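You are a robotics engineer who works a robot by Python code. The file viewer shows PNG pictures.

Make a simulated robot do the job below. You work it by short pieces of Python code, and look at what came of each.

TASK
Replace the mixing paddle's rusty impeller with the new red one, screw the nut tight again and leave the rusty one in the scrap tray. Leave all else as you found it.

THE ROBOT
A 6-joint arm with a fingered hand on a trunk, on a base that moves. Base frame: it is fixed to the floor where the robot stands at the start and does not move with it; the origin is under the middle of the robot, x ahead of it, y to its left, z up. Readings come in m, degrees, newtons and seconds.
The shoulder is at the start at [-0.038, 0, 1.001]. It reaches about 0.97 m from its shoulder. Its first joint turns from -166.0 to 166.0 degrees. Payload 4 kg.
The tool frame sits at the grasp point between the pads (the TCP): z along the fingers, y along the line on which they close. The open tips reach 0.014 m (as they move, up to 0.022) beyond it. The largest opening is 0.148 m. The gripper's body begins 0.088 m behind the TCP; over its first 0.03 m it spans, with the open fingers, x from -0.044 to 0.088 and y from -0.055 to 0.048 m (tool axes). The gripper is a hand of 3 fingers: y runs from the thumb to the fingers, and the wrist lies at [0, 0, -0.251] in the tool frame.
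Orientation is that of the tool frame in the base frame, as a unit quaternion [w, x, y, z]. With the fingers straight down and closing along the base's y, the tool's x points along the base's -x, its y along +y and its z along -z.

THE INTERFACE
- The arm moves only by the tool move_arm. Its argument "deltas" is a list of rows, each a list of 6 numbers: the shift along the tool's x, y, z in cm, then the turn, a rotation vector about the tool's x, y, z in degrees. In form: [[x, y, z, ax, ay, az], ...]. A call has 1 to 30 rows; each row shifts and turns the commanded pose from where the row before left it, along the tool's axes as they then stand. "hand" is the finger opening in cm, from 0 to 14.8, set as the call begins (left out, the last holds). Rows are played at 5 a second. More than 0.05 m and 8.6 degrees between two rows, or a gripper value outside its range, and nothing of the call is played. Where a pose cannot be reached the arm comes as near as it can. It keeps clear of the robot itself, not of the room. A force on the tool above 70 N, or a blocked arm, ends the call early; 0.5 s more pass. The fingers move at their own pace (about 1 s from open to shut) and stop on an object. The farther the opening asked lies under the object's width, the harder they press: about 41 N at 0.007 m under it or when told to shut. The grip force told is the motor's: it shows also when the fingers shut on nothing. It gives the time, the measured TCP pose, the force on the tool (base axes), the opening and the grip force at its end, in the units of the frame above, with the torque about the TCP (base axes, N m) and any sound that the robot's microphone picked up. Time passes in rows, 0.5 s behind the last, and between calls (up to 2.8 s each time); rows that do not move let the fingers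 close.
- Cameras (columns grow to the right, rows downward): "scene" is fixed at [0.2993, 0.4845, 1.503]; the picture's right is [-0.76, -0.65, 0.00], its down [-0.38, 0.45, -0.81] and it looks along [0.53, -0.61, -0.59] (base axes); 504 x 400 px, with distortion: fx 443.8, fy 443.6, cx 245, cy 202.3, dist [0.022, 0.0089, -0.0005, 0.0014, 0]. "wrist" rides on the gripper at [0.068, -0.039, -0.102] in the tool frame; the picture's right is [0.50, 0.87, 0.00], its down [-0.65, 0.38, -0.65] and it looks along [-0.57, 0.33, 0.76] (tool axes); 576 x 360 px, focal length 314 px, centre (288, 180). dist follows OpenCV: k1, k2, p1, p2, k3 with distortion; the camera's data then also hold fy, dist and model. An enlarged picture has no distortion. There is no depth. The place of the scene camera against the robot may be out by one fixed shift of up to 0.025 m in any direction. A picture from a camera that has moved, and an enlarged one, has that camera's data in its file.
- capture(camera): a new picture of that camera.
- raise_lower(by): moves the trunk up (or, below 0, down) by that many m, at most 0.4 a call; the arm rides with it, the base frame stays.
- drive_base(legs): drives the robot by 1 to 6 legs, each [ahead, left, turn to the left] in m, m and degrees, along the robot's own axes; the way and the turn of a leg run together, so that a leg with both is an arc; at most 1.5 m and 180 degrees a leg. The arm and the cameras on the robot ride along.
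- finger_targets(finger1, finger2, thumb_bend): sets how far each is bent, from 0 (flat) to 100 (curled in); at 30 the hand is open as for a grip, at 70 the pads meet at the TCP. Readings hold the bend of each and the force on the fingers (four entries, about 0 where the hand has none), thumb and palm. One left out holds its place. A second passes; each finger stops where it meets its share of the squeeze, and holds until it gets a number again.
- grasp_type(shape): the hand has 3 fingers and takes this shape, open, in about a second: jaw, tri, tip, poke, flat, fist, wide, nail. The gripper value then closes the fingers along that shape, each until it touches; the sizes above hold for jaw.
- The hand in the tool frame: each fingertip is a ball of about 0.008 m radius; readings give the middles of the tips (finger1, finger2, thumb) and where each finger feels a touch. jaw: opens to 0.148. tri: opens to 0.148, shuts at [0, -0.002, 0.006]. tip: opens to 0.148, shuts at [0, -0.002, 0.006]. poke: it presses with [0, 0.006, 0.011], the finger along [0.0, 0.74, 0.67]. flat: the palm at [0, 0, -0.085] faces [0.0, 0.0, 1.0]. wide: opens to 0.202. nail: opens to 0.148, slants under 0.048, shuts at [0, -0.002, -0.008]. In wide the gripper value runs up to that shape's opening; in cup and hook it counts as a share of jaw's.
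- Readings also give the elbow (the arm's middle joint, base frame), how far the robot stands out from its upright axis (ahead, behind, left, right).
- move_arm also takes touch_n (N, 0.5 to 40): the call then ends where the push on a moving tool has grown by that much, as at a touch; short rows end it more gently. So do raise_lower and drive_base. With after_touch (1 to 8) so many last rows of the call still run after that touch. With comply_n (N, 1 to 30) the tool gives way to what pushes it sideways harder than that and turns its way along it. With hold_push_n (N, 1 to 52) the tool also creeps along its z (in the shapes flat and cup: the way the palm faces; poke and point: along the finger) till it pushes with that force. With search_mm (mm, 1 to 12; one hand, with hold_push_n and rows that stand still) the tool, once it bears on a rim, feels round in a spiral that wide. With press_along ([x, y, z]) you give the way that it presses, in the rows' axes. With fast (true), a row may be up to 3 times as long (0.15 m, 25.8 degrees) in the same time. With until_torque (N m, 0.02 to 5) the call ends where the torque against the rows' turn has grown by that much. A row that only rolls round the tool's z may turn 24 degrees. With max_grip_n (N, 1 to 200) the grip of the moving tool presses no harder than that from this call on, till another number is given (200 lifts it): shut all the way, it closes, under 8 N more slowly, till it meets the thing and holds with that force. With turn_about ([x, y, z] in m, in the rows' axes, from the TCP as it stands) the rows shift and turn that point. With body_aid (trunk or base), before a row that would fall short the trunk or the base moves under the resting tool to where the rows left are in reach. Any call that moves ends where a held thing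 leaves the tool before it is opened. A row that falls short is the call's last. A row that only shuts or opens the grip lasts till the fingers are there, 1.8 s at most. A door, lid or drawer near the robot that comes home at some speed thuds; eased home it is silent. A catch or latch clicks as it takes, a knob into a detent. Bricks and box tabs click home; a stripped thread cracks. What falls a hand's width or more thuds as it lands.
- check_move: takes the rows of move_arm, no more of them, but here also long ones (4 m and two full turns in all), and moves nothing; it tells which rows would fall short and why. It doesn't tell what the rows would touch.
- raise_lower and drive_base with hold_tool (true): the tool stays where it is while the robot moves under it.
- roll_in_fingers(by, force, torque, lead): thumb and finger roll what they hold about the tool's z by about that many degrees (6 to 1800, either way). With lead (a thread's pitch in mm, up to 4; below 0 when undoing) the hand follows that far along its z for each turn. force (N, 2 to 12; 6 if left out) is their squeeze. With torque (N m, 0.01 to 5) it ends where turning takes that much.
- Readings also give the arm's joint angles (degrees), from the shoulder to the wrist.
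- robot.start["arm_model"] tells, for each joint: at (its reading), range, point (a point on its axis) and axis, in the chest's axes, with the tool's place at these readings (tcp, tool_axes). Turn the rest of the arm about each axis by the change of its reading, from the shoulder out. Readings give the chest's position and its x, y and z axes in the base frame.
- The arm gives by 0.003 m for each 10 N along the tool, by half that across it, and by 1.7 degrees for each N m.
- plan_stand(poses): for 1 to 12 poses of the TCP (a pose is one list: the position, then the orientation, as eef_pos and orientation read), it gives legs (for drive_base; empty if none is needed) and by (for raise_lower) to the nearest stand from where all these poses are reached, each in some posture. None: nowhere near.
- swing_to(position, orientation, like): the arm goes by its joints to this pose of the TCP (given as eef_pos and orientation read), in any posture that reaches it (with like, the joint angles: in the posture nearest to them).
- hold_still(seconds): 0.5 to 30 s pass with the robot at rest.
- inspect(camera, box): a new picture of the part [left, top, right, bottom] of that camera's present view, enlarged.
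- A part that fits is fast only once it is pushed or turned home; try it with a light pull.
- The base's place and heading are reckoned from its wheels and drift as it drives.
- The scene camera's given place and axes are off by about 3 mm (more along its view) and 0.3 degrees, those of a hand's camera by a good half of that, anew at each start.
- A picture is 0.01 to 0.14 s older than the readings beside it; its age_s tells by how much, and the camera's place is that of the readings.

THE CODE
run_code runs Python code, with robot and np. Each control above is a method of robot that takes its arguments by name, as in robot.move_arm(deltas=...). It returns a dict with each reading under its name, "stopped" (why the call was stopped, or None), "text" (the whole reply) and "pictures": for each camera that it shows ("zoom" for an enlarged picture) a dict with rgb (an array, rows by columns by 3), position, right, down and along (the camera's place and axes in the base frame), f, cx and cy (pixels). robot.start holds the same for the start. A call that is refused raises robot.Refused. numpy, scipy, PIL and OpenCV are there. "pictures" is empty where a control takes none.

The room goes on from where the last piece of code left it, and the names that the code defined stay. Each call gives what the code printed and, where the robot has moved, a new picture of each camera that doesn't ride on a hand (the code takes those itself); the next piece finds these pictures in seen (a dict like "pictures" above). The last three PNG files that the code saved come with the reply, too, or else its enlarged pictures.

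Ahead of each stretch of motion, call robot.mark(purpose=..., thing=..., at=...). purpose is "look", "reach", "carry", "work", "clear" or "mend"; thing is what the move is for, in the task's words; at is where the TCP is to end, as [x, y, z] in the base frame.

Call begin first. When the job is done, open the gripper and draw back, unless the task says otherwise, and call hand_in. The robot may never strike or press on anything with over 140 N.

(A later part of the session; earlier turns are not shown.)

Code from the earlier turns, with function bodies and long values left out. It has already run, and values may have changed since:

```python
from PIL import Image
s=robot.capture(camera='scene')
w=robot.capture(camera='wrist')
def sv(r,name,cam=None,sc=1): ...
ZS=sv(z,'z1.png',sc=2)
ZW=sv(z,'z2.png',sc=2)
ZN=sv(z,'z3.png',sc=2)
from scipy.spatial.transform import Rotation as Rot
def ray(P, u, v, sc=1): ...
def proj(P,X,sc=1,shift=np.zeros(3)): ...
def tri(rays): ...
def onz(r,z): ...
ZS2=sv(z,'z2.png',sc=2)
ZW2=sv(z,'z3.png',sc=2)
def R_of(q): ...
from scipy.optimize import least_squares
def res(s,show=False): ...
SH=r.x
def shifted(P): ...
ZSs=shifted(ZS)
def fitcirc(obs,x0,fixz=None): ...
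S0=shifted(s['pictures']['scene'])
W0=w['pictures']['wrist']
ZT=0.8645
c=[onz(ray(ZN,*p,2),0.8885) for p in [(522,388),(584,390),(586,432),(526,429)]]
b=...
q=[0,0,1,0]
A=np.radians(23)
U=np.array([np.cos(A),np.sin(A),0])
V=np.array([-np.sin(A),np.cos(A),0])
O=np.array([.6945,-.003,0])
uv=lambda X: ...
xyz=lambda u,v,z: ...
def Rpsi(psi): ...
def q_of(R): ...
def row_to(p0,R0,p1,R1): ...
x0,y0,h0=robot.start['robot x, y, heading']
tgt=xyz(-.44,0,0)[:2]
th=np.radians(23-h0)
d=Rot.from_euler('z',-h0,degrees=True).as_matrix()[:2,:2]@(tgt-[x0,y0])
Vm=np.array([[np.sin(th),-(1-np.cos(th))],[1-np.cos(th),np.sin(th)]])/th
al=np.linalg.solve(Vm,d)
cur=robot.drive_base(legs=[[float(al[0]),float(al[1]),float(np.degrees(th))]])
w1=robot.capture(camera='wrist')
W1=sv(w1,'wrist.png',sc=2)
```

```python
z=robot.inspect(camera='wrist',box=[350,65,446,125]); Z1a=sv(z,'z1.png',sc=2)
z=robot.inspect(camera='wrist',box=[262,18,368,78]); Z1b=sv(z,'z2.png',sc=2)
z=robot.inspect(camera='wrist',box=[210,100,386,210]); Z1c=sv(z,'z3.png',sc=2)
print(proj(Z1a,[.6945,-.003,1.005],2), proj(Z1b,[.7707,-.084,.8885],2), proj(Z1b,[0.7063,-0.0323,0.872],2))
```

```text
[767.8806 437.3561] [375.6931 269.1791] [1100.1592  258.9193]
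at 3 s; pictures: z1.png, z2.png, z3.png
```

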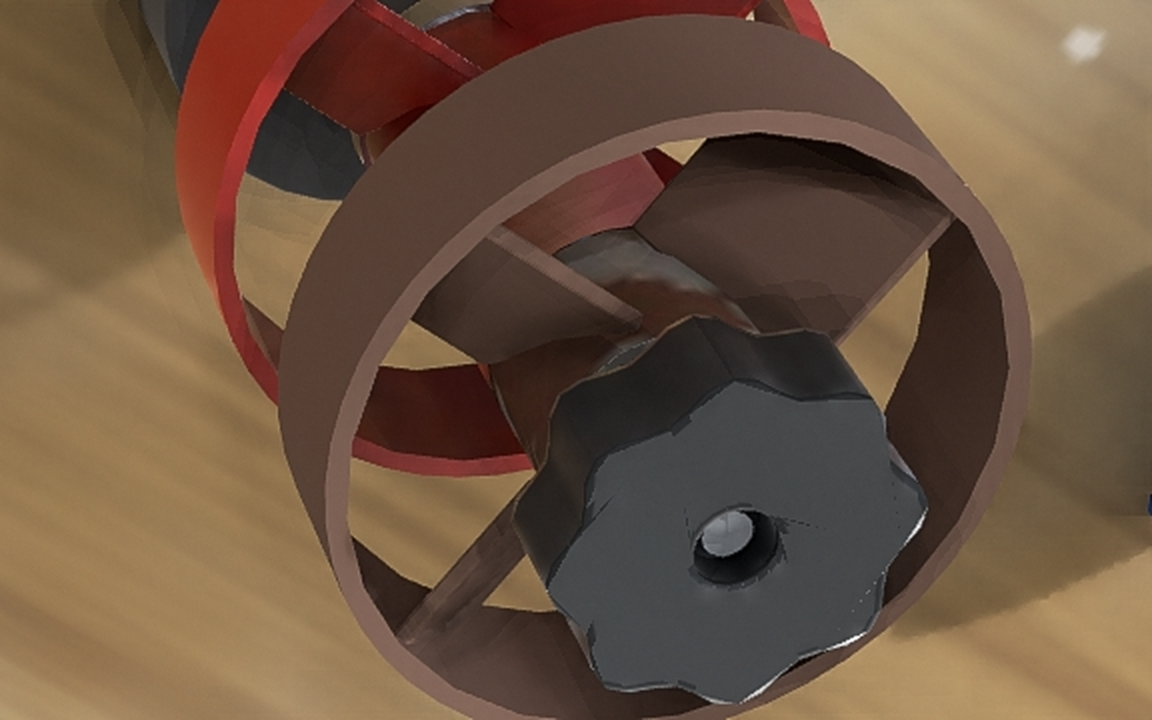

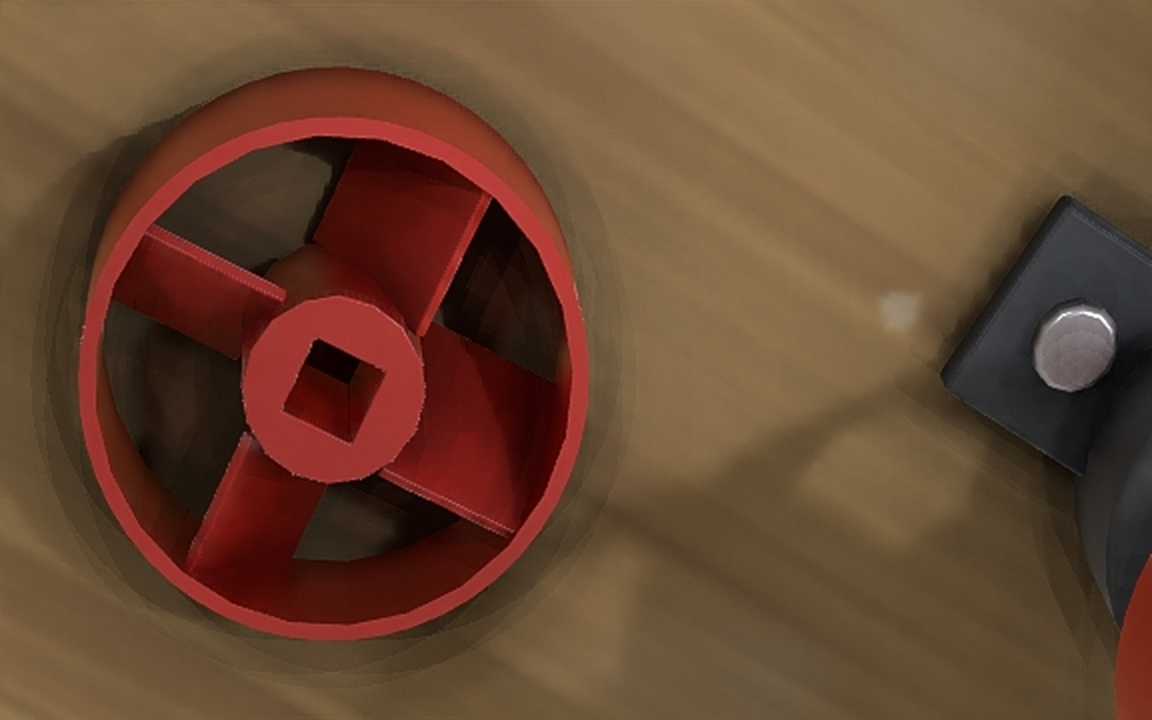

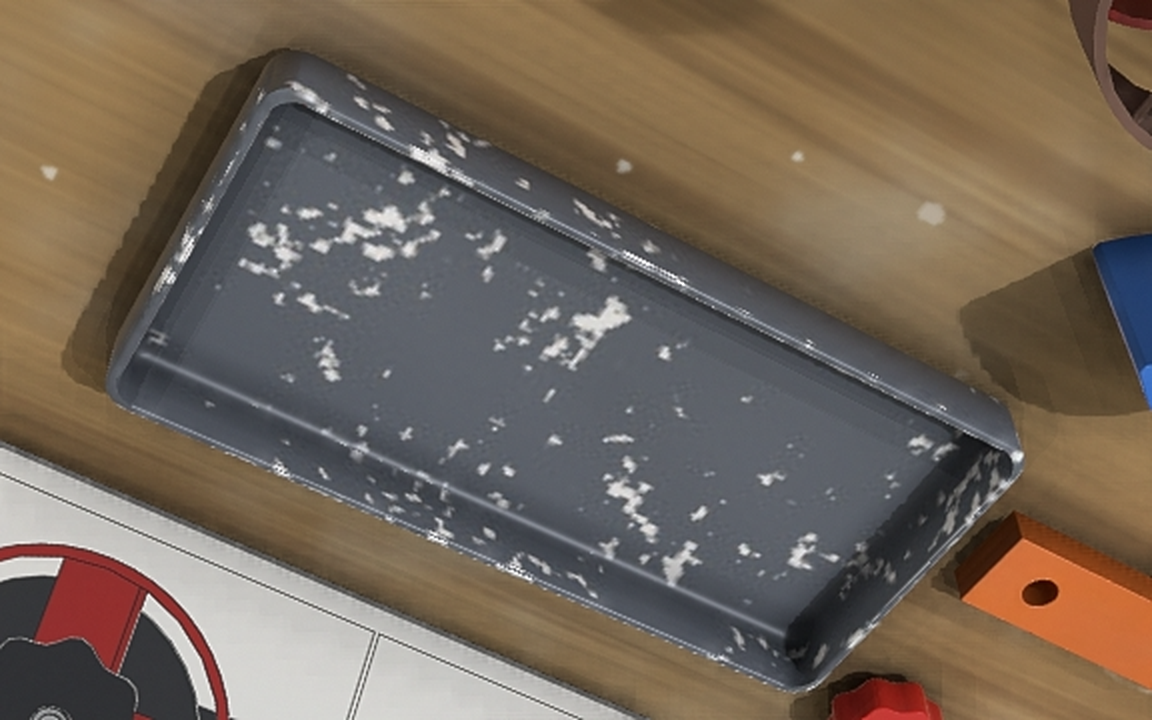

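```python
pts={'nut':([.6945,-.003,1.005],(Z1a,736,546)),'imp':([.7707,-.084,.8885],(Z1b,334,390)),'bolt':([0.7063,-0.0323,0.872],(Z1b,1074,346)),
'blueB':([0.7371,0.1353,0.9139],(W1,803,327)),'blueA':([0.6196,0.1102,0.9137],(W1,963,215))}
for k,(X,o) in pts.items():
    Y=onz(ray(*o,2),X[2]); print(k,Y,Y-X)
print('rusty',fitcirc([(Z1a,*p) for p in [(326,490),(1031,355),(760,110),(480,225),(940,165),(370,640),(990,530)]],[.7,0,.988,.03],.988))
print('new',fitcirc([(Z1b,*p) for p in [(80,370),(589,375),(335,116),(335,641),(160,190),(520,200),(150,560),(510,565)]],[.78,-.08,.8865,.03],.8865))
print('new hub',fitcirc([(Z1b,*p) for p in [(243,385),(426,392),(335,296),(333,484)]],[.78,-.08,.8885,.01],.8885))
c=[onz(ray(Z1b,*p,2),0.8885) for p in [(315,338),(386,371),(352,444),(282,410)]]
print(np.mean(c,0))
for i in range(4):
    d=c[(i+1)%4]-c[i]; print(np.linalg.norm(d),np.degrees(np.arctan2(d[1],d[0])))
for P,e,zz in [(Z1a,[(500,226),(640,316)],.986),(Z1a,[(952,218),(843,342)],.986),(Z1b,[(155,228),(284,293)],.8845),(Z1b,[(490,198),(427,333)],.8845),(Z1b,[(385,473),(511,535)],.8845)]:
    a,b=[onz(ray(P,*p,2),zz) for p in e]; d=b-a; print('blade',np.degrees(np.arctan2(d[1],d[0])))
N=onz(ray(Z1a,736,546,2),1.005)
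for p in [(736,380),(868,397),(927,510),(872,634),(740,703),(604,688),(548,586),(598,461),(785,395),(888,455)]:
    X=onz(ray(Z1a,*p,2),1.005); print(np.hypot(*(X-N)[:2]), np.degrees(np.arctan2(X[1]-N[1],X[0]-N[0])))
print('hole',[np.linalg.norm(onz(ray(Z1a,*p,2),1.005)-N) for p in [(694,552),(778,540),(742,507),(728,585)]])
for zz in [1.005,1.003,1.001,.999]: print('stud',zz,proj(Z1a,[N[0],N[1],zz],2))
O0=O.copy(); O=np.array([N[0],N[1],0])
for p in [(300,100),(960,428),(140,405),(780,686),(255,125),(120,365),(1012,475),(825,672)]:
    print('tray',uv(onz(ray(Z1c,*p,2),.887)))
```

```text
nut [0.7002 0.0046 1.005 ] [0.0057 0.0076 0.    ]
imp [ 0.7818 -0.0763  0.8885] [0.0111 0.0077 0.    ]
bolt [ 0.7131 -0.0255  0.872 ] [0.0068 0.0068 0.    ]
blueB [0.7418 0.142  0.9139] [0.0047 0.0067 0.    ]
blueA [0.623  0.1165 0.9137] [0.0034 0.0063 0.    ]
rusty (array([0.7002, 0.0049, 0.988 , 0.0289]), np.float64(0.000568798425840504))
new (array([ 0.7823, -0.0756,  0.8865,  0.0285]), np.float64(0.00013278998829100927))
new hub (array([ 0.7819, -0.0761,  0.8885,  0.0102]), np.float64(3.6165357963826444e-06))
[ 0.7819 -0.0762  0.8885]
0.008660402136264544 119.8151390887945
0.008790569215985604 29.22148421631065
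0.008723696650232761 -61.49784382823733
0.008591549879733758 -151.19913661583948
blade 113.51555320119238
blade 25.24589653484775
blade 118.1692496359523
blade 29.388823666926275
blade 118.16058987691409
0.014834620573194356 -111.67823329643092
0.01471383501504673 -154.47105643386638
0.014784263051728846 156.43474487299156
0.015410830706103587 112.69709339501614
0.01501754160477668 69.54795497504809
0.015085107684432896 23.815835367802794
0.014762473709779057 -21.9188342470775
0.014850429663059928 -66.25140769078843
0.01311725669195348 -128.10471220370178
0.012773378077188959 -177.32460033036028
hole [np.float64(0.003288392315515193), np.float64(0.003280626519956078), np.float64(0.003482218512829212), np.float64(0.003519796663563724)]
stud 1.005 [735.7631 545.7024]
stud 1.003 [728.4646 533.6586]
stud 1.001 [721.2381 521.7337]
stud 0.999 [714.0828 509.9261]
tray [ 0.1457 -0.1044  0.887 ]
tray [0.143  0.0733 0.887 ]
tray [ 0.2389 -0.0999  0.887 ]
tray [0.2377 0.0881 0.887 ]
tray [ 0.1561 -0.11    0.887 ]
tray [ 0.2304 -0.1089  0.887 ]
tray [0.148  0.0937 0.887 ]
tray [0.2271 0.0953 0.887 ]
at 3 s; pictures: none, as the robot has not moved
```

```python
from scipy.spatial.transform import Slerp
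def pose(r=None):
    r=r or cur; return np.array(r['eef_pos'],float),R_of(r['orientation'])
def psi_of(R): return np.degrees(np.arctan2(-R[1,0],-R[0,0]))
def path_rows(wps,psi=None,step=.035,astep=8,start=None,rnd=.02,ease=True,R1=None):
    p0,R0=start or pose()
    if R1 is None: R1=R0 if psi is None else Rpsi(psi)
    P=[p0]+[np.array(x,float) for x in wps]
    D=[P[0]]
    for i in range(1,len(P)-1):
        a=P[i-1]-P[i]; b=P[i+1]-P[i]; la=np.linalg.norm(a); lb=np.linalg.norm(b)
        a=P[i]+a*min(rnd/la,.5); b=P[i]+b*min(rnd/lb,.5)
        for t in np.linspace(0,1,12): D.append((1-t)**2*a+2*t*(1-t)*P[i]+t*t*b)
    D.append(P[-1]); D=np.array(D)
    L=np.r_[0,np.cumsum(np.linalg.norm(np.diff(D,axis=0),axis=1)+1e-9)]
    ang=np.degrees(Rot.from_matrix(R0.T@R1).magnitude())
    k=1.3 if ease else 1
    n=max(1,int(np.ceil(k*L[-1]/step)),int(np.ceil(k*ang/astep)))
    t=np.linspace(0,1,n+1)
    if ease: t=t-0.3*np.sin(2*np.pi*t)/(2*np.pi)
    t=np.clip(t,0,1)
    sl=Slerp([0,1],Rot.from_matrix([R0,R1]))
    rows=[];pp,RR=p0,R0
    for ti in t[1:]:
        p=np.array([np.interp(ti*L[-1],L,D[:,j]) for j in range(3)]); R=sl(ti).as_matrix()
        rows.append([float(x) for x in row_to(pp,RR,p,R)]); pp,RR=p,R
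    return rows
def show(r):
    p,R=pose(r)
    print('t',r['time_s'],'p',p,'psi %.1f'%psi_of(R),'zax',R[:,2],'F',r['ft_force'],'M',r['moment'],'w',r['width'],'g',r['grasp_force'],'stop',r['stopped'])
    print('   ff',r.get('finger forces'),'tips',r.get('fingertips'),'j',r['joint angles'])
    known=('time_s','eef_pos','orientation','ft_force','moment','width','grasp_force','shape','bend','finger forces','fingertips','joint angles','elbow','trunk travel','robot x','stands out','chest ')
    for l in r['text'].split('\n'):
        if not l.startswith(known): print('   >>',l)
def mv(rows,**k):
    global cur
    cur=robot.move_arm(deltas=rows,**k); show(cur); return cur
def mark(p,t,at): robot.mark(purpose=p,thing=t,at=[float(x) for x in at])
NX=np.array([.7002,.0047])
mark('reach','nut',[*NX,1.006])
cur=robot.grasp_type(shape='tip'); show(cur)
mv(path_rows([[*NX,1.09],[*NX,1.045]],psi=9,rnd=.04),hand=4.6)
w2=robot.capture(camera='wrist'); W2=sv(w2,'wrist.png',sc=2)
print(proj(W2,[*NX,1.005],2))
```

```text
t 3.6 p [ 0.7564 -0.1229  1.1759] psi 24.0 zax [ 0.  0. -1.] F [0.1, -0.2, 0.4] M [0.0, -0.03, -0.01] w 0.1479 g 0.1 stop None
   ff [0.0, 0.0, 0.0, 0.0, 0.0, 0.0] tips [[0.0711, 0.0406, 0.0062], [-0.0713, 0.0411, 0.0069], [0.0002, -0.0819, 0.006]] j [20.0, 9.4, 0.0, 61.5, 3.9, 98.5, -109.1]
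t 5.7 p [0.6999 0.0046 1.0454] psi 8.8 zax [ 0.0002 -0.002  -1.    ] F [0.9, -0.4, -0.3] M [0.01, -0.01, 0.01] w 0.0428 g 0.1 stop None
   ff [0.1, 0.0, 0.1, 0.0, 0.1, 0.0] tips [[0.0155, 0.0096, 0.0019], [-0.0151, 0.0096, 0.0006], [0.0008, -0.0271, 0.0043]] j [0.2, 4.4, 0.0, 89.7, 0.0, 74.7, -75.1]
   >> joints allow a turn about the tool's z of: [240.0, -90.0]
[568.423  221.3938]
at 6 s; pictures: scene, wrist.png
```

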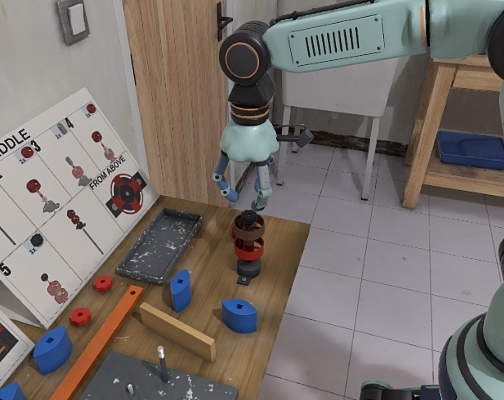

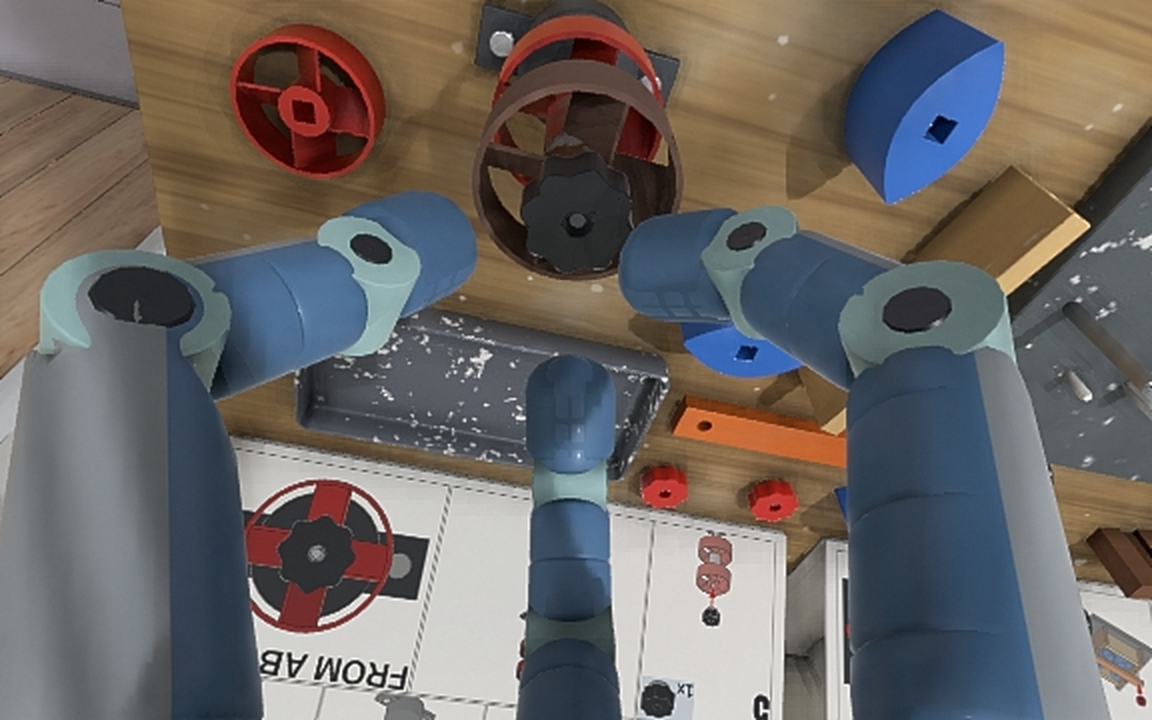

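```python
from PIL import ImageDraw
print(cur['text'])
def overlay(P,name,circles=(),pts=(),sc=2):
    im=Image.fromarray(P['rgb'].astype('uint8')); im=im.resize((im.width*sc,im.height*sc),Image.LANCZOS); d=ImageDraw.Draw(im)
    for c,r,col in circles:
        t=np.linspace(0,2*np.pi,73); X=np.array(c)+r*np.c_[np.cos(t),np.sin(t),0*t]
        for a in proj(P,X,sc): d.ellipse([a[0]-1,a[1]-1,a[0]+1,a[1]+1],fill=col)
    for X,r,col in pts:
        a=proj(P,X,sc); rr=max(2,r*P['f']*sc/((np.array(X)-P['position'])@P['along']))
        d.ellipse([a[0]-rr,a[1]-rr,a[0]+rr,a[1]+rr],outline=col)
    im.save(name)
def tips_w(r=None):
    r=r or cur; p,R=pose(r); return [p+R@np.array(t) for t in r['fingertips']]
z=robot.inspect(camera='wrist',box=[180,30,400,240]); Z2=z['pictures']['zoom']
overlay(Z2,'z1.png',pts=[(X,.008,'yellow') for X in tips_w()])
z=robot.inspect(camera='wrist',box=[240,75,336,135]); Z2a=sv(z,'z2.png',sc=2)
z=robot.inspect(camera='scene',box=[195,160,300,245]); ZS3=shifted(z['pictures']['zoom'])
overlay(ZS3,'z3.png',pts=[(X-[.0057,.0077,0],.008,'yellow') for X in tips_w()])
```

```text
time_s: 5.7
eef_pos: [0.6999, 0.0046, 1.0454]
orientation: [0.0, -0.077, 0.997, -0.001]
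ft_force: [0.9, -0.4, -0.3]
moment: [0.01, -0.01, 0.01]
width: 0.0428
grasp_force: 0.1
shape: tip
bend: [67.0, 67.0, 57.0]
finger forces: [0.1, 0.0, 0.1, 0.0, 0.1, 0.0]
fingertips: [[0.0155, 0.0096, 0.0019], [-0.0151, 0.0096, 0.0006], [0.0008, -0.0271, 0.0043]]
joint angles: [0.2, 4.4, 0.0, 89.7, 0.0, 74.7, -75.1]
elbow: [0.3836, -0.1311, 1.3523]
joints allow a turn about the tool's z of: [240.0, -90.0]
trunk travel left (down, up): [-0.15, 0.167]
robot x, y, heading: [0.2925, -0.1712, 24.0]
stands out: [0.507, 0.316, 0.343, 0.26]
chest position: [0.2324, -0.1999, 1.0067]
chest axes: [[0.8966, 0.397, -0.196], [-0.4049, 0.9144, 0.0], [0.1792, 0.0793, 0.9806]]
at 6 s; pictures: z1.png, z2.png, z3.png
```

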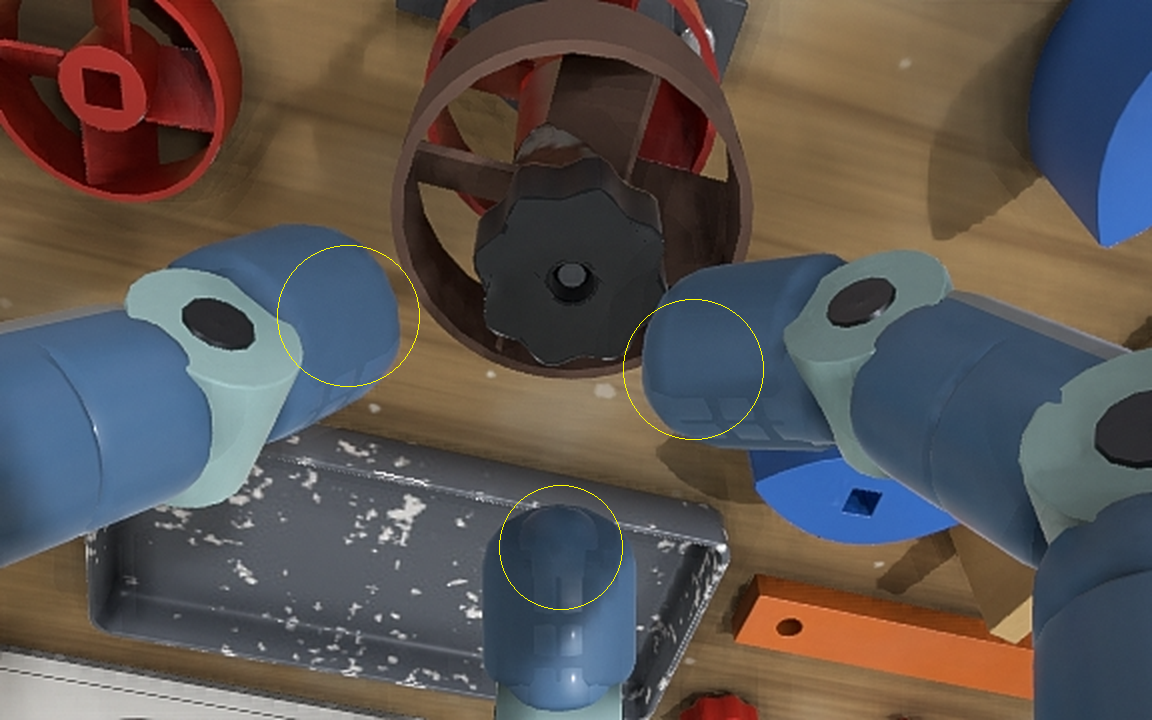

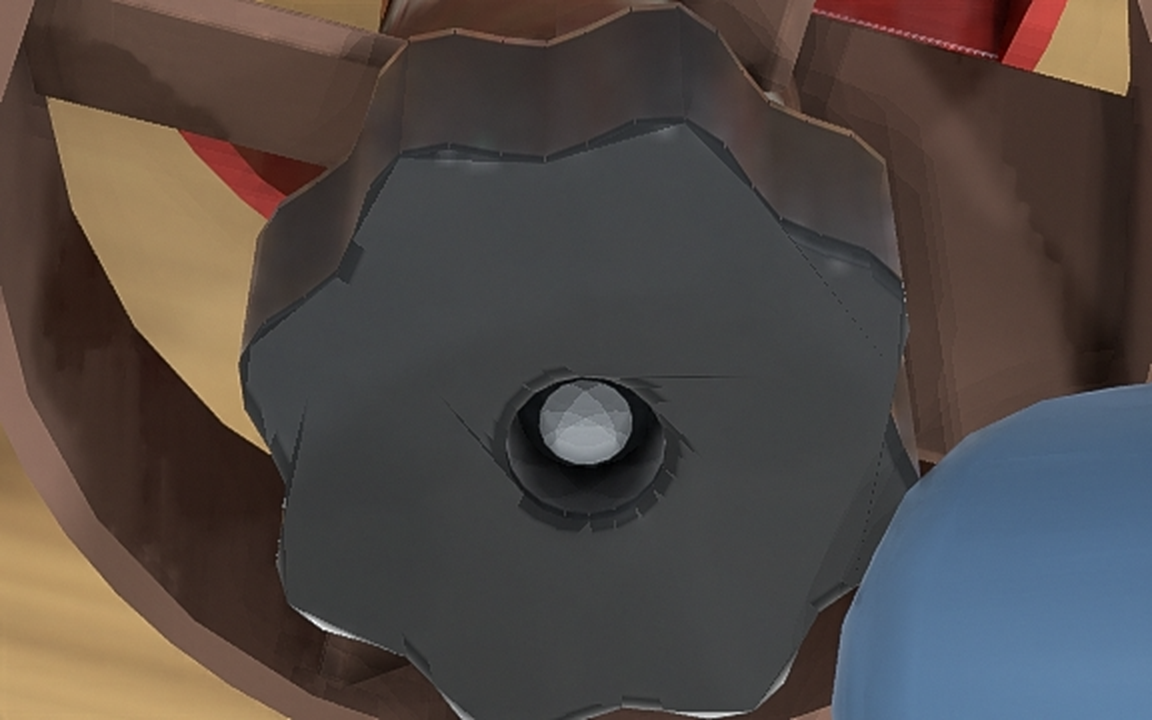

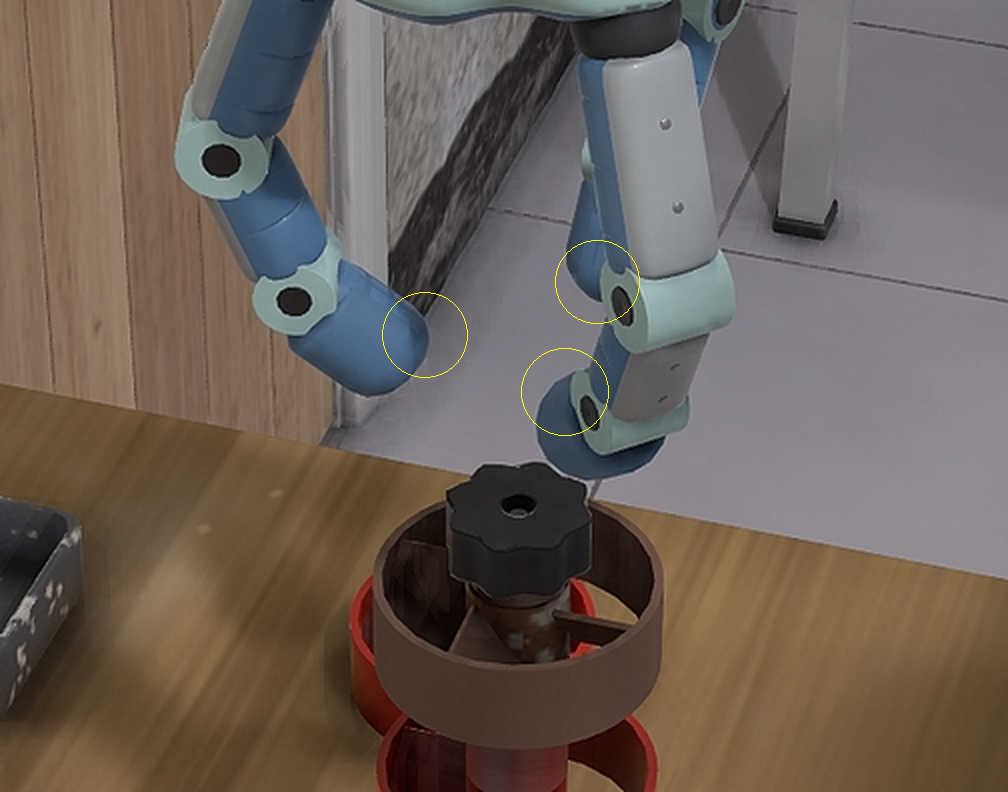

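```python
z=robot.inspect(camera='wrist',box=[105,8,210,92]); Z2b=sv(z,'z1.png',sc=2)
print('nut',tri([ray(Z1a,736,546,2),ray(Z2a,585,447,2)]))
print('stud',tri([ray(Z1a,727,534,2),ray(Z2a,586,422,2)]))
print('blueB',tri([ray(W1,803,327,2),ray(Z2,862,503,2)]))
print('blueA',tri([ray(W1,963,215,2),ray(W2,940,129,2)]))
print('bolt',tri([ray(Z1b,1074,346,2),ray(W2,502,43,2)]))
print('imp',tri([ray(Z1b,334,390,2),ray(Z2,102,88,2)]))
print('rusty',fitcirc([(Z1a,*p) for p in [(326,490),(1031,355),(760,110),(480,225),(940,165),(370,640),(990,530)]]+[(Z2,*p) for p in [(391,210),(752,215),(572,38),(572,378),(445,88),(700,92),(445,330)]],[.7,0,.988,.03]))
print({k:v for k,v in W2.items() if k!='rgb'})
p,R=pose(); print(R.T@(W2['position']-p))
```

```text
nut (array([0.7004, 0.0076, 1.0016]), [np.float64(0.000663156219735897), np.float64(0.0006631562197359771)])
stud (array([0.7005, 0.0078, 0.9992]), [np.float64(0.0006188403555820593), np.float64(0.0006188403555823112)])
blueB (array([0.7428, 0.15  , 0.9074]), [np.float64(0.0015634733577335757), np.float64(0.001563473357733328)])
blueA (array([0.6212, 0.1248, 0.9044]), [np.float64(0.0006251419663121899), np.float64(0.0006251419663120686)])
bolt (array([ 0.7134, -0.0218,  0.8629]), [np.float64(0.0002465321744236099), np.float64(0.00024653217442360316)])
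imp (array([ 0.784 , -0.0732,  0.8782]), [np.float64(0.00029368588433547905), np.float64(0.000293685884335447)])
rusty (array([0.7003, 0.0075, 0.9845, 0.0293]), np.float64(0.0007437632494687943))
{'position': array([ 0.6392, -0.042 ,  1.1476]), 'right': array([-0.627 ,  0.779 ,  0.0003]), 'down': array([0.5901, 0.4748, 0.653 ]), 'along': array([ 0.5086,  0.4096, -0.7573]), 'f': 313.6, 'cx': 288.0, 'cy': 180.0, 'age_s': 0.029}
[ 0.0672 -0.0369 -0.1021]
at 6 s; pictures: z1.png
```

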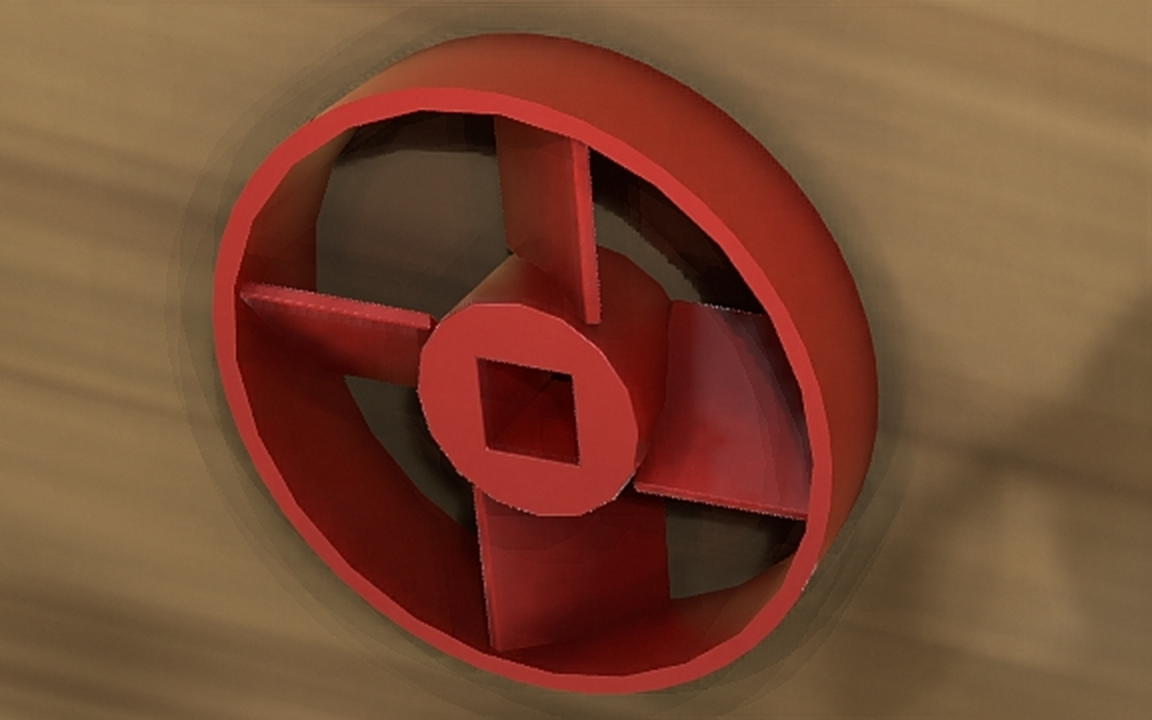

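```python
obs0={ # start frame: scene / wrist0
'nut':[(ZS,491,176),(ZW,564,601)],
'boltL':[(ZS2,731,305),(ZW2,365,157)],
'boltR':[(ZW2,165,139),(ZN,1078,180)],
'blueA':[(ZS2,694,527),(ZW2,726,223)],
'blueB':[(ZS2,226,327),(ZW2,560,467)],
'blueA1':[(ZS2,835,569),(ZW2,765,144)],
'blueA2':[(ZS2,558,489),(ZW2,693,294)],
'spot1':[(ZS2,878,371),(ZW2,391,50)],
'spot2':[(ZS2,789,501),(ZW2,532,85)],
'spot3':[(ZN,955,179)],
'imp':[(ZN,555,409)],
}
obs1={'nut':[(Z1a,736,546),(Z2a,585,447)],'boltR':[(Z1b,1074,346),(W2,502,43)],'blueA':[(W1,963,215),(W2,940,129)],'blueB':[(W1,803,327),(Z2,862,503)],
'blueA1':[(W2,1004,42)],'blueA2':[(W1,922,251),(W2,888,203)],'spot2':[(Z1a,1084,44),(W2,783,41)],'spot3':[(Z1b,900,311),(W2,458,47)],'imp':[(Z1b,334,390),(Z2b,528,410)]}
names=list(obs0)
Rw0=R_of(robot.start['orientation'])
def ba(x):
    s,rs,tm,rm,od,t1=x[:3],x[3:6],x[6:9],x[9:12],x[12:15],x[15:18]; X=dict(zip(names,x[18:].reshape(-1,3)))
    out=[*( (s-SH)/.004),*(rs/np.radians(.3)),*(tm/.0015),*(rm/np.radians(.17)),*(t1/.0015)]
    Ro=Rot.from_euler('z',od[2]).as_matrix()
    for fr,ob in enumerate([obs0,obs1]):
        for k,l in ob.items():
            Y=X[k] if fr==0 else Ro@(X[k]-O0)+O0+[od[0],od[1],0]
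            for P,u,v in l:
                o,d=ray(P,u,v,2)
                if P['position'][2]>1.45: o=o+s; d=Rot.from_rotvec(rs).apply(d); sg=.0005
                else:
                    C=np.c_[P['right'],P['down'],P['along']]
                    o=o+C@tm+(t1 if (fr==1 and o[2]>1.25) else 0); d=Rot.from_rotvec(C@rm).apply(d); sg=.0012
                e=np.cross(d,Y-o)/np.linalg.norm(Y-o); out+=list(e/sg)
    return np.array(out)
x0=np.r_[SH,np.zeros(9),.006,.007,.01,0,0,0,np.tile([.69,0,.88],len(names))]
r=least_squares(ba,x0,x_scale=.001); x=r.x; print(r.cost, x[:18])
cov=np.linalg.inv(r.jac.T@r.jac); od=x[12:15]; Ro=Rot.from_euler('z',od[2]).as_matrix()
toNow=lambda X:Ro@(X-O0)+O0+[od[0],od[1],0]
PT={}
for i,k in enumerate(names):
    PT[k]=toNow(x[18+3*i:21+3*i]); print(k,PT[k],np.sqrt(np.diag(cov))[18+3*i:21+3*i])
BAx=x.copy()
def snow(P):
    Q=dict(P); Rs=Ro@Rot.from_rotvec(BAx[3:6]).as_matrix()
    Q['position']=toNow(np.array([0.2993,0.4845,1.503])+BAx[:3])
    for k in ['right','down','along']: Q[k]=Rs@np.array(P[k])
    return Q
```

```text
7.843013960317688 [-0.012  -0.0029 -0.0086  0.0005  0.0001  0.0021 -0.0004  0.0002  0.0009
 -0.0019 -0.0007  0.0006  0.004   0.01    0.0108 -0.0014  0.0022  0.0002]
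nut [0.7    0.0069 1.0058] [0.0023 0.0018 0.0018]
boltL [0.6872 0.0358 0.8726] [0.0025 0.002  0.0024]
boltR [ 0.7129 -0.0219  0.8711] [0.0025 0.0019 0.0023]
blueA [0.6236 0.1192 0.914 ] [0.0022 0.002  0.0021]
blueB [0.7417 0.1461 0.9141] [0.0026 0.0022 0.0021]
blueA1 [0.5938 0.1084 0.9143] [0.0021 0.002  0.002 ]
blueA2 [0.6528 0.1306 0.9138] [0.0023 0.0021 0.0021]
spot1 [0.6513 0.023  0.8648] [0.0024 0.002  0.0024]
spot2 [0.6409 0.0683 0.8652] [0.0023 0.002  0.0023]
spot3 [ 0.7275 -0.0348  0.8639] [0.0026 0.002  0.0024]
imp [ 0.7826 -0.0718  0.8834] [0.0027 0.002  0.0023]
at 6 s; pictures: none, as the robot has not moved
```

```python
NX=np.array([.7001,.0069])
mv(path_rows([[*NX,1.014]],psi=9,step=.012),hand=6.2,touch_n=5)
print(cur['bend'])
def look(tag='',wbox=[180,40,400,250],sbox=[205,175,290,245],circ=()):
    global LW,LS
    LW=robot.inspect(camera='wrist',box=wbox)['pictures']['zoom']
    LS=snow(robot.inspect(camera='scene',box=sbox)['pictures']['zoom'])
    pts=[(X,.008,'yellow') for X in tips_w()]
    overlay(LW,'lw.png',circles=circ,pts=pts); overlay(LS,'ls.png',circles=circ,pts=pts)
look(circ=[([*NX,1.0058],.0148,'lime'),([*NX,.9885],.0286,'cyan')])
```

```text
t 7.3 p [0.7005 0.0074 1.0136] psi 8.8 zax [ 0.0002 -0.002  -1.    ] F [0.5, -1.1, -0.1] M [0.03, 0.03, -0.03] w 0.0613 g 0.1 stop None
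   ff [0.0, 0.0, 0.0, 0.1, 0.0, 0.0] tips [[0.0343, 0.0188, 0.0053], [-0.0336, 0.0189, 0.0059], [-0.0003, -0.0386, 0.0062]] j [-0.1, 5.6, 0.0, 93.2, -0.1, 69.9, -74.9]
   >> joints allow a turn about the tool's z of: [240.0, -90.0]
[53.0, 53.0, 53.0]
at 7 s; pictures: scene, lw.png, ls.png
```

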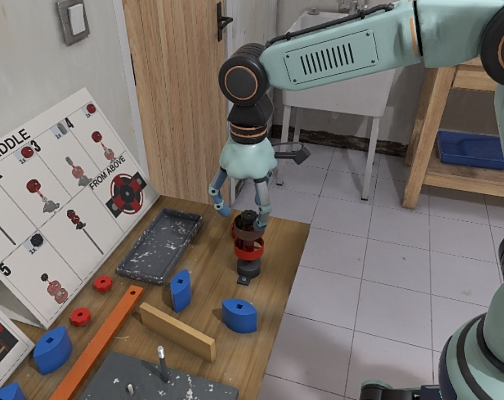

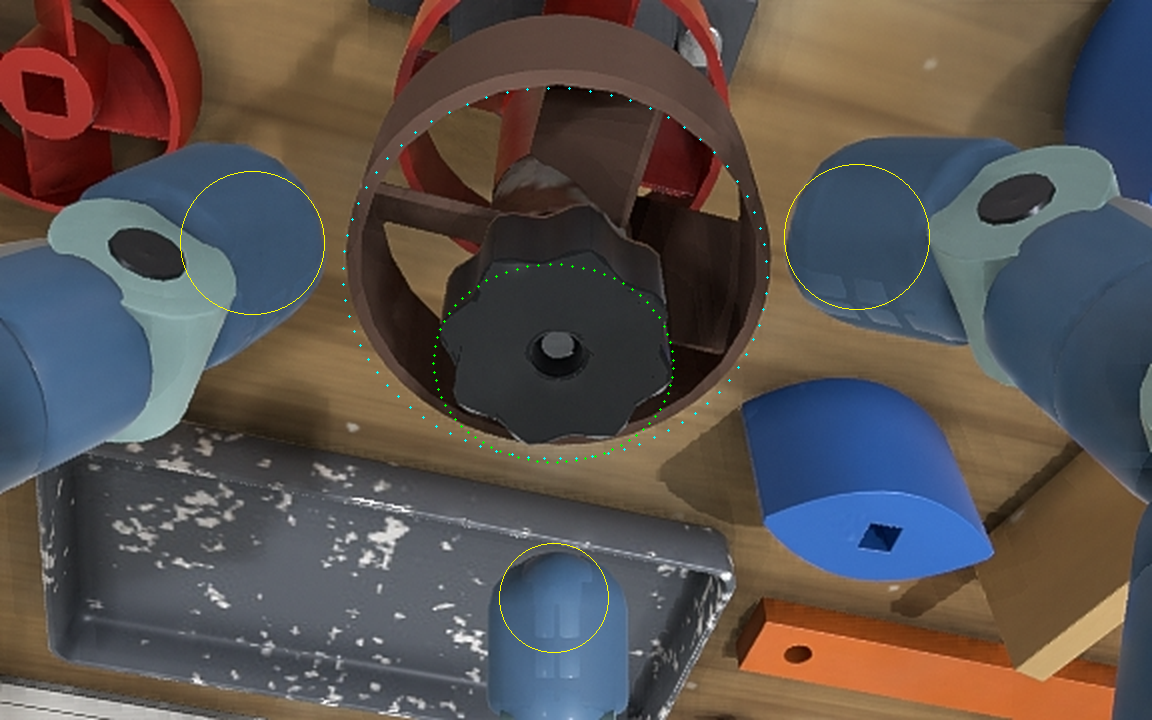

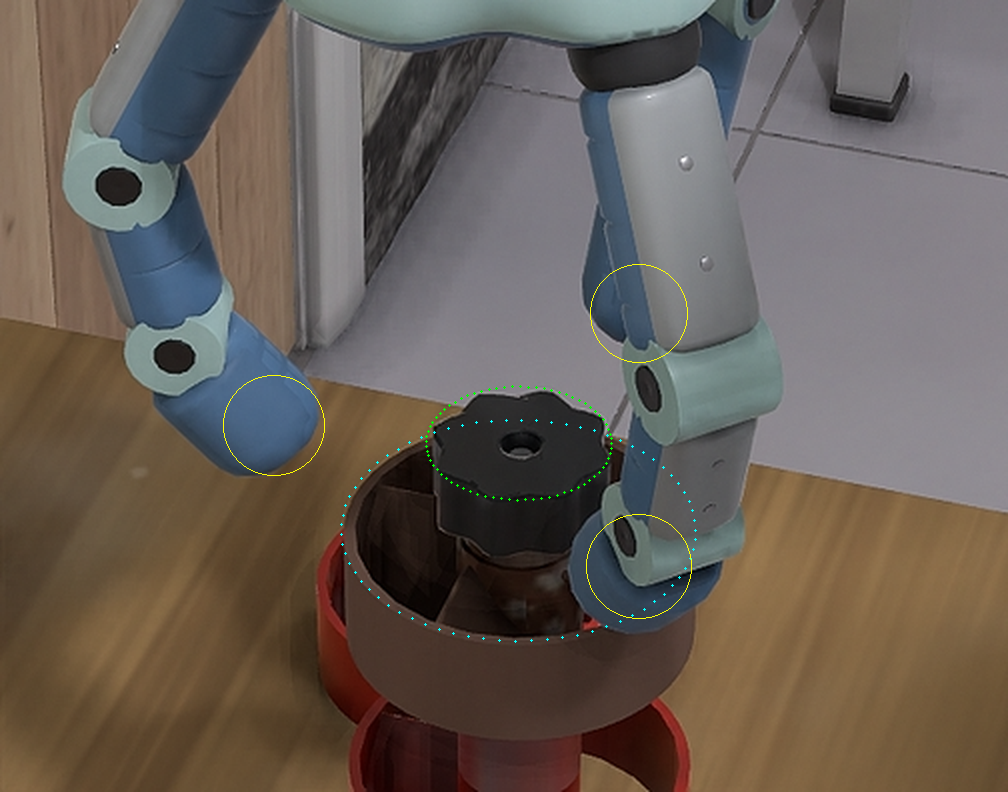

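```python
LW3=LW
print(tri([ray(LW,558,354,2),ray(Z2a,585,447,2)]),tri([ray(LW,558,344,2),ray(Z2a,586,422,2)]))
print(tri([ray(LW,558,354,2),ray(LS,521,444,2)]))
print('ring',fitcirc([(LW,*p) for p in [(347,255),(770,258),(558,70),(420,112),(700,116),(410,385),(715,380)]]+[(Z2,*p) for p in [(391,210),(752,215),(572,38),(572,378),(445,88),(700,92),(445,330)]],[.7,0,.988,.03]))
for zz in [.984,.986,.988]: print(zz,fitcirc([(LW,*p) for p in [(347,255),(770,258),(558,70),(420,112),(700,116),(410,385),(715,380)]],[.7,0,zz,.03],zz))
for zz in [1.001,1.003,1.005]: print(onz(ray(LW,558,354,2),zz))
```

```text
(array([0.7042, 0.0107, 0.994 ]), [np.float64(8.52699961000639e-05), np.float64(8.526999610024858e-05)]) (array([0.7043, 0.0109, 0.9913]), [np.float64(0.00012464471767062018), np.float64(0.00012464471767071242)])
(array([0.6993, 0.0065, 1.005 ]), [np.float64(0.0008827330061836303), np.float64(0.0008827330061837174)])
ring (array([0.7051, 0.0114, 0.9721, 0.0315]), np.float64(0.00037514200556940797))
0.984 (array([0.6996, 0.007 , 0.984 , 0.029 ]), np.float64(0.00026977744334816256))
0.986 (array([0.6987, 0.0063, 0.986 , 0.0286]), np.float64(0.00026567097589085334))
0.988 (array([0.6977, 0.0056, 0.988 , 0.0282]), np.float64(0.000261564516454961))
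[0.7004 0.0078 1.001 ]
[0.6993 0.0069 1.003 ]
[0.6983 0.0061 1.005 ]
at 7 s; pictures: none, as the robot has not moved
```

```python
NX=np.array([.6993,.0067])
mv(path_rows([[*NX,1.0035]],psi=9,step=.008),touch_n=4)
if not cur['stopped']:
    mv([[0]*6]*3,hand=0,max_grip_n=20); print(cur['bend'])
look(circ=[([*NX,1.0037],.0148,'lime')])
```

```text
t 8.1 p [0.6994 0.0072 1.004 ] psi 8.8 zax [ 0.0002 -0.002  -1.    ] F [0.3, 0.4, 0.4] M [-0.02, -0.02, -0.01] w 0.0613 g 0.0 stop None
   ff [0.0, 0.0, 0.0, 0.0, 0.0, 0.1] tips [[0.0343, 0.0188, 0.0053], [-0.0336, 0.0189, 0.0059], [-0.0003, -0.0386, 0.0062]] j [-0.1, 5.9, 0.0, 94.5, -0.1, 68.3, -74.9]
   >> joints allow a turn about the tool's z of: [240.0, -90.0]
t 10.3 p [0.6991 0.0076 1.0038] psi 8.8 zax [ 0.  0. -1.] F [-0.7, 1.3, -0.9] M [0.0, 0.03, -0.05] w 0.0245 g 14.5 stop None
   ff [12.7, 12.1, 0.0, 0.0, 12.6, 0.1] tips [[0.017, 0.0096, 0.0063], [-0.0151, 0.0086, 0.0064], [-0.0007, -0.0202, 0.0047]] j [-0.1, 5.9, 0.0, 94.6, 0.0, 68.3, -74.8]
   >> mean force: [-0.22, 0.28, 0.05]
   >> touch: [[0.0137, 0.0059, 0.0057], [-0.0111, 0.0064, 0.0062], [-0.002, -0.0151, 0.0047]]
   >> joints allow a turn about the tool's z of: [240.0, -90.0]
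[64.0, 65.0, 63.0]
at 10 s; pictures: scene, lw.png, ls.png
```

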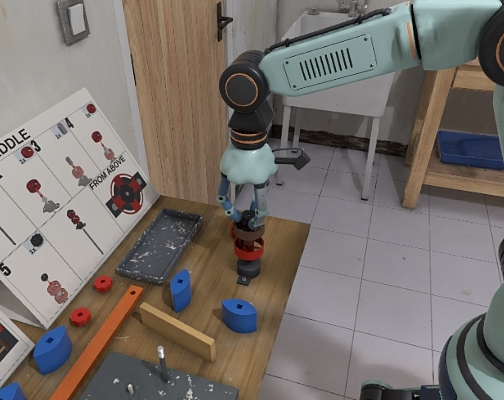

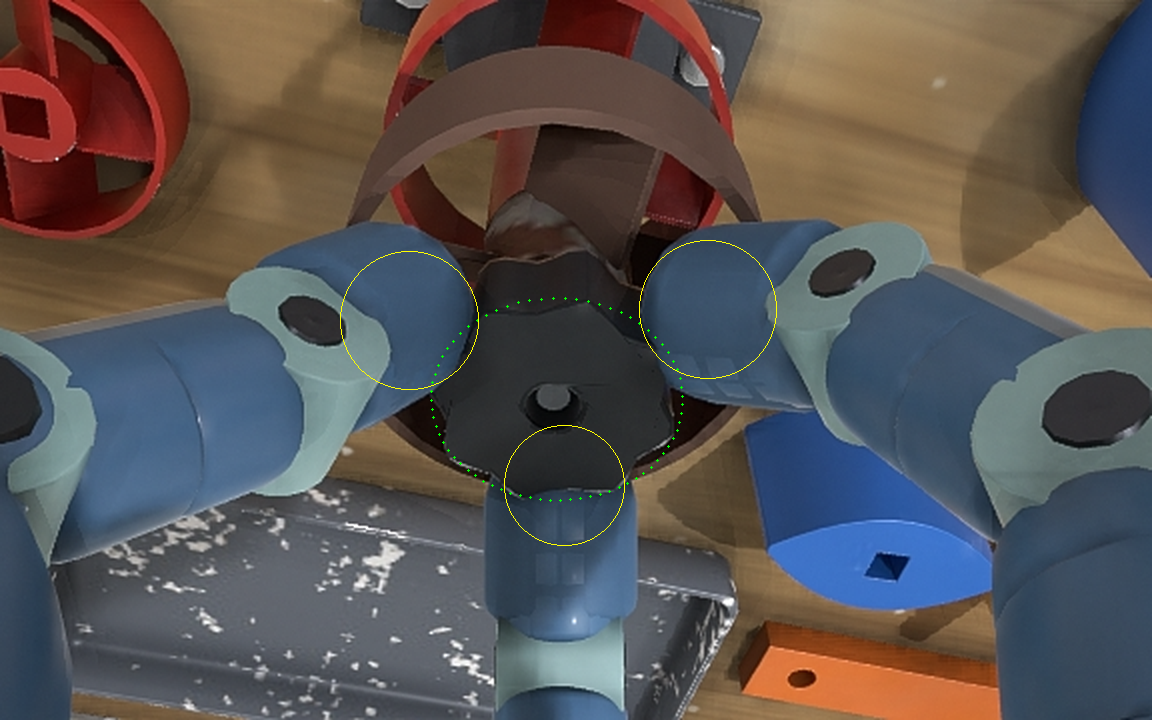

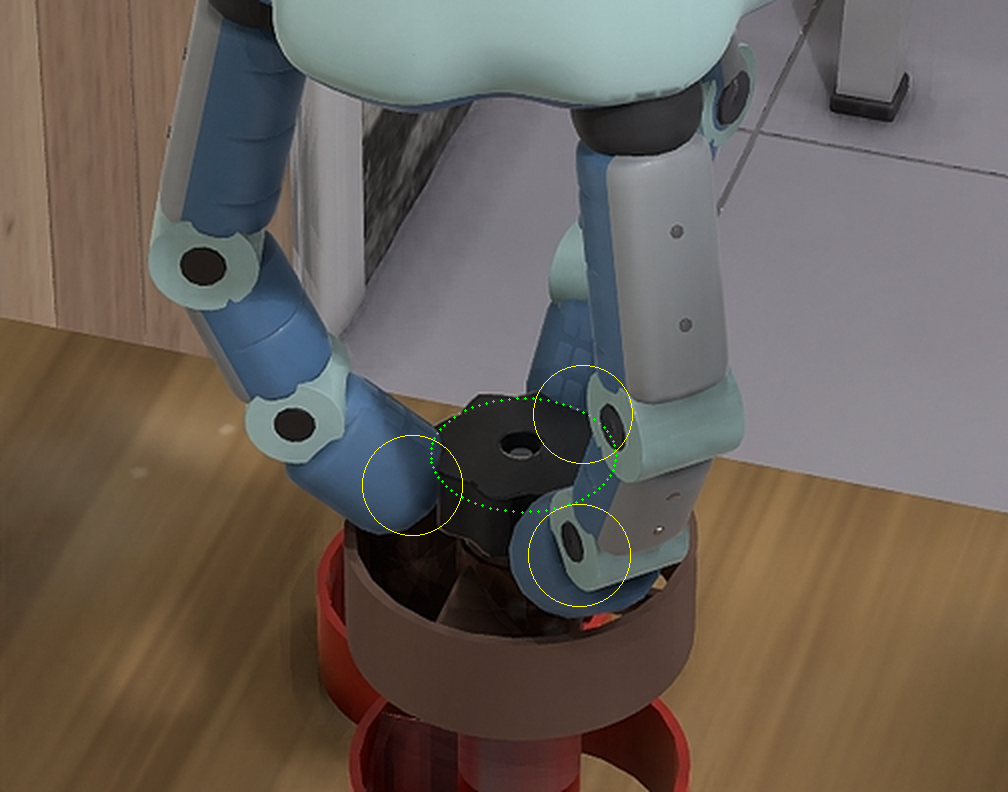

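```python
mark('work','nut',[.699,.0063,1.004])
mv([[0.02,-0.1,0,0,0,-4]],max_grip_n=30,until_torque=1.2)
for i in range(2):
    if cur['stopped']: break
    mv([[0,0,0,0,0,-5]],until_torque=1.2)
look(circ=[([*NX,1.0037],.0148,'lime')])
```

```text
t 11.0 p [0.6997 0.0064 1.0024] psi 13.0 zax [ 0.  0. -1.] F [1.0, 3.7, -0.4] M [0.0, -0.02, -0.04] w 0.024 g 30.0 stop None
   ff [21.5, 21.7, 0.1, 0.0, 21.8, 0.0] tips [[0.016, 0.0119, 0.0057], [-0.0153, 0.0088, 0.0054], [-0.0007, -0.0202, 0.0047]] j [0.0, 5.8, 0.0, 94.8, 0.0, 68.1, -79.3]
   >> touch: [[0.0139, 0.0077, 0.0054], [-0.0112, 0.0064, 0.0053], [-0.0012, -0.015, 0.0053]]
   >> joints allow a turn about the tool's z of: [250.0, -90.0]
t 11.8 p [0.6995 0.0063 1.0024] psi 18.1 zax [-0.0032  0.0076 -1.    ] F [0.8, 4.2, 0.0] M [0.04, 0.02, -0.06] w 0.0247 g 30.2 stop None
   ff [26.8, 26.7, 0.1, 0.0, 27.7, 0.0] tips [[0.016, 0.0119, 0.0057], [-0.0153, 0.0088, 0.0054], [0.0, -0.0189, 0.0049]] j [0.2, 5.7, 0.0, 94.8, 0.3, 68.2, -84.5]
   >> touch: [[0.0135, 0.0068, 0.0046], [-0.0115, 0.0067, 0.0049], [-0.0017, -0.0151, 0.0044]]
   >> joints allow a turn about the tool's z of: [250.0, -80.0]
t 12.4 p [0.6994 0.0063 1.0024] psi 22.8 zax [-0.0035  0.0074 -1.    ] F [0.2, 4.6, 0.3] M [0.06, -0.01, -0.06] w 0.0246 g 30.0 stop None
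   ff [27.3, 26.6, 0.0, 0.1, 27.6, 0.0] tips [[0.0172, 0.0096, 0.0065], [-0.0153, 0.0088, 0.0054], [0.0, -0.0189, 0.0049]] j [0.3, 5.8, 0.0, 94.7, 0.6, 68.2, -89.5]
   >> touch: [[0.0132, 0.0075, 0.0065], [-0.0106, 0.0071, 0.005], [0.0001, -0.0151, 0.0047]]
   >> joints allow a turn about the tool's z of: [260.0, -80.0]
at 12 s; pictures: scene, lw.png, ls.png
```

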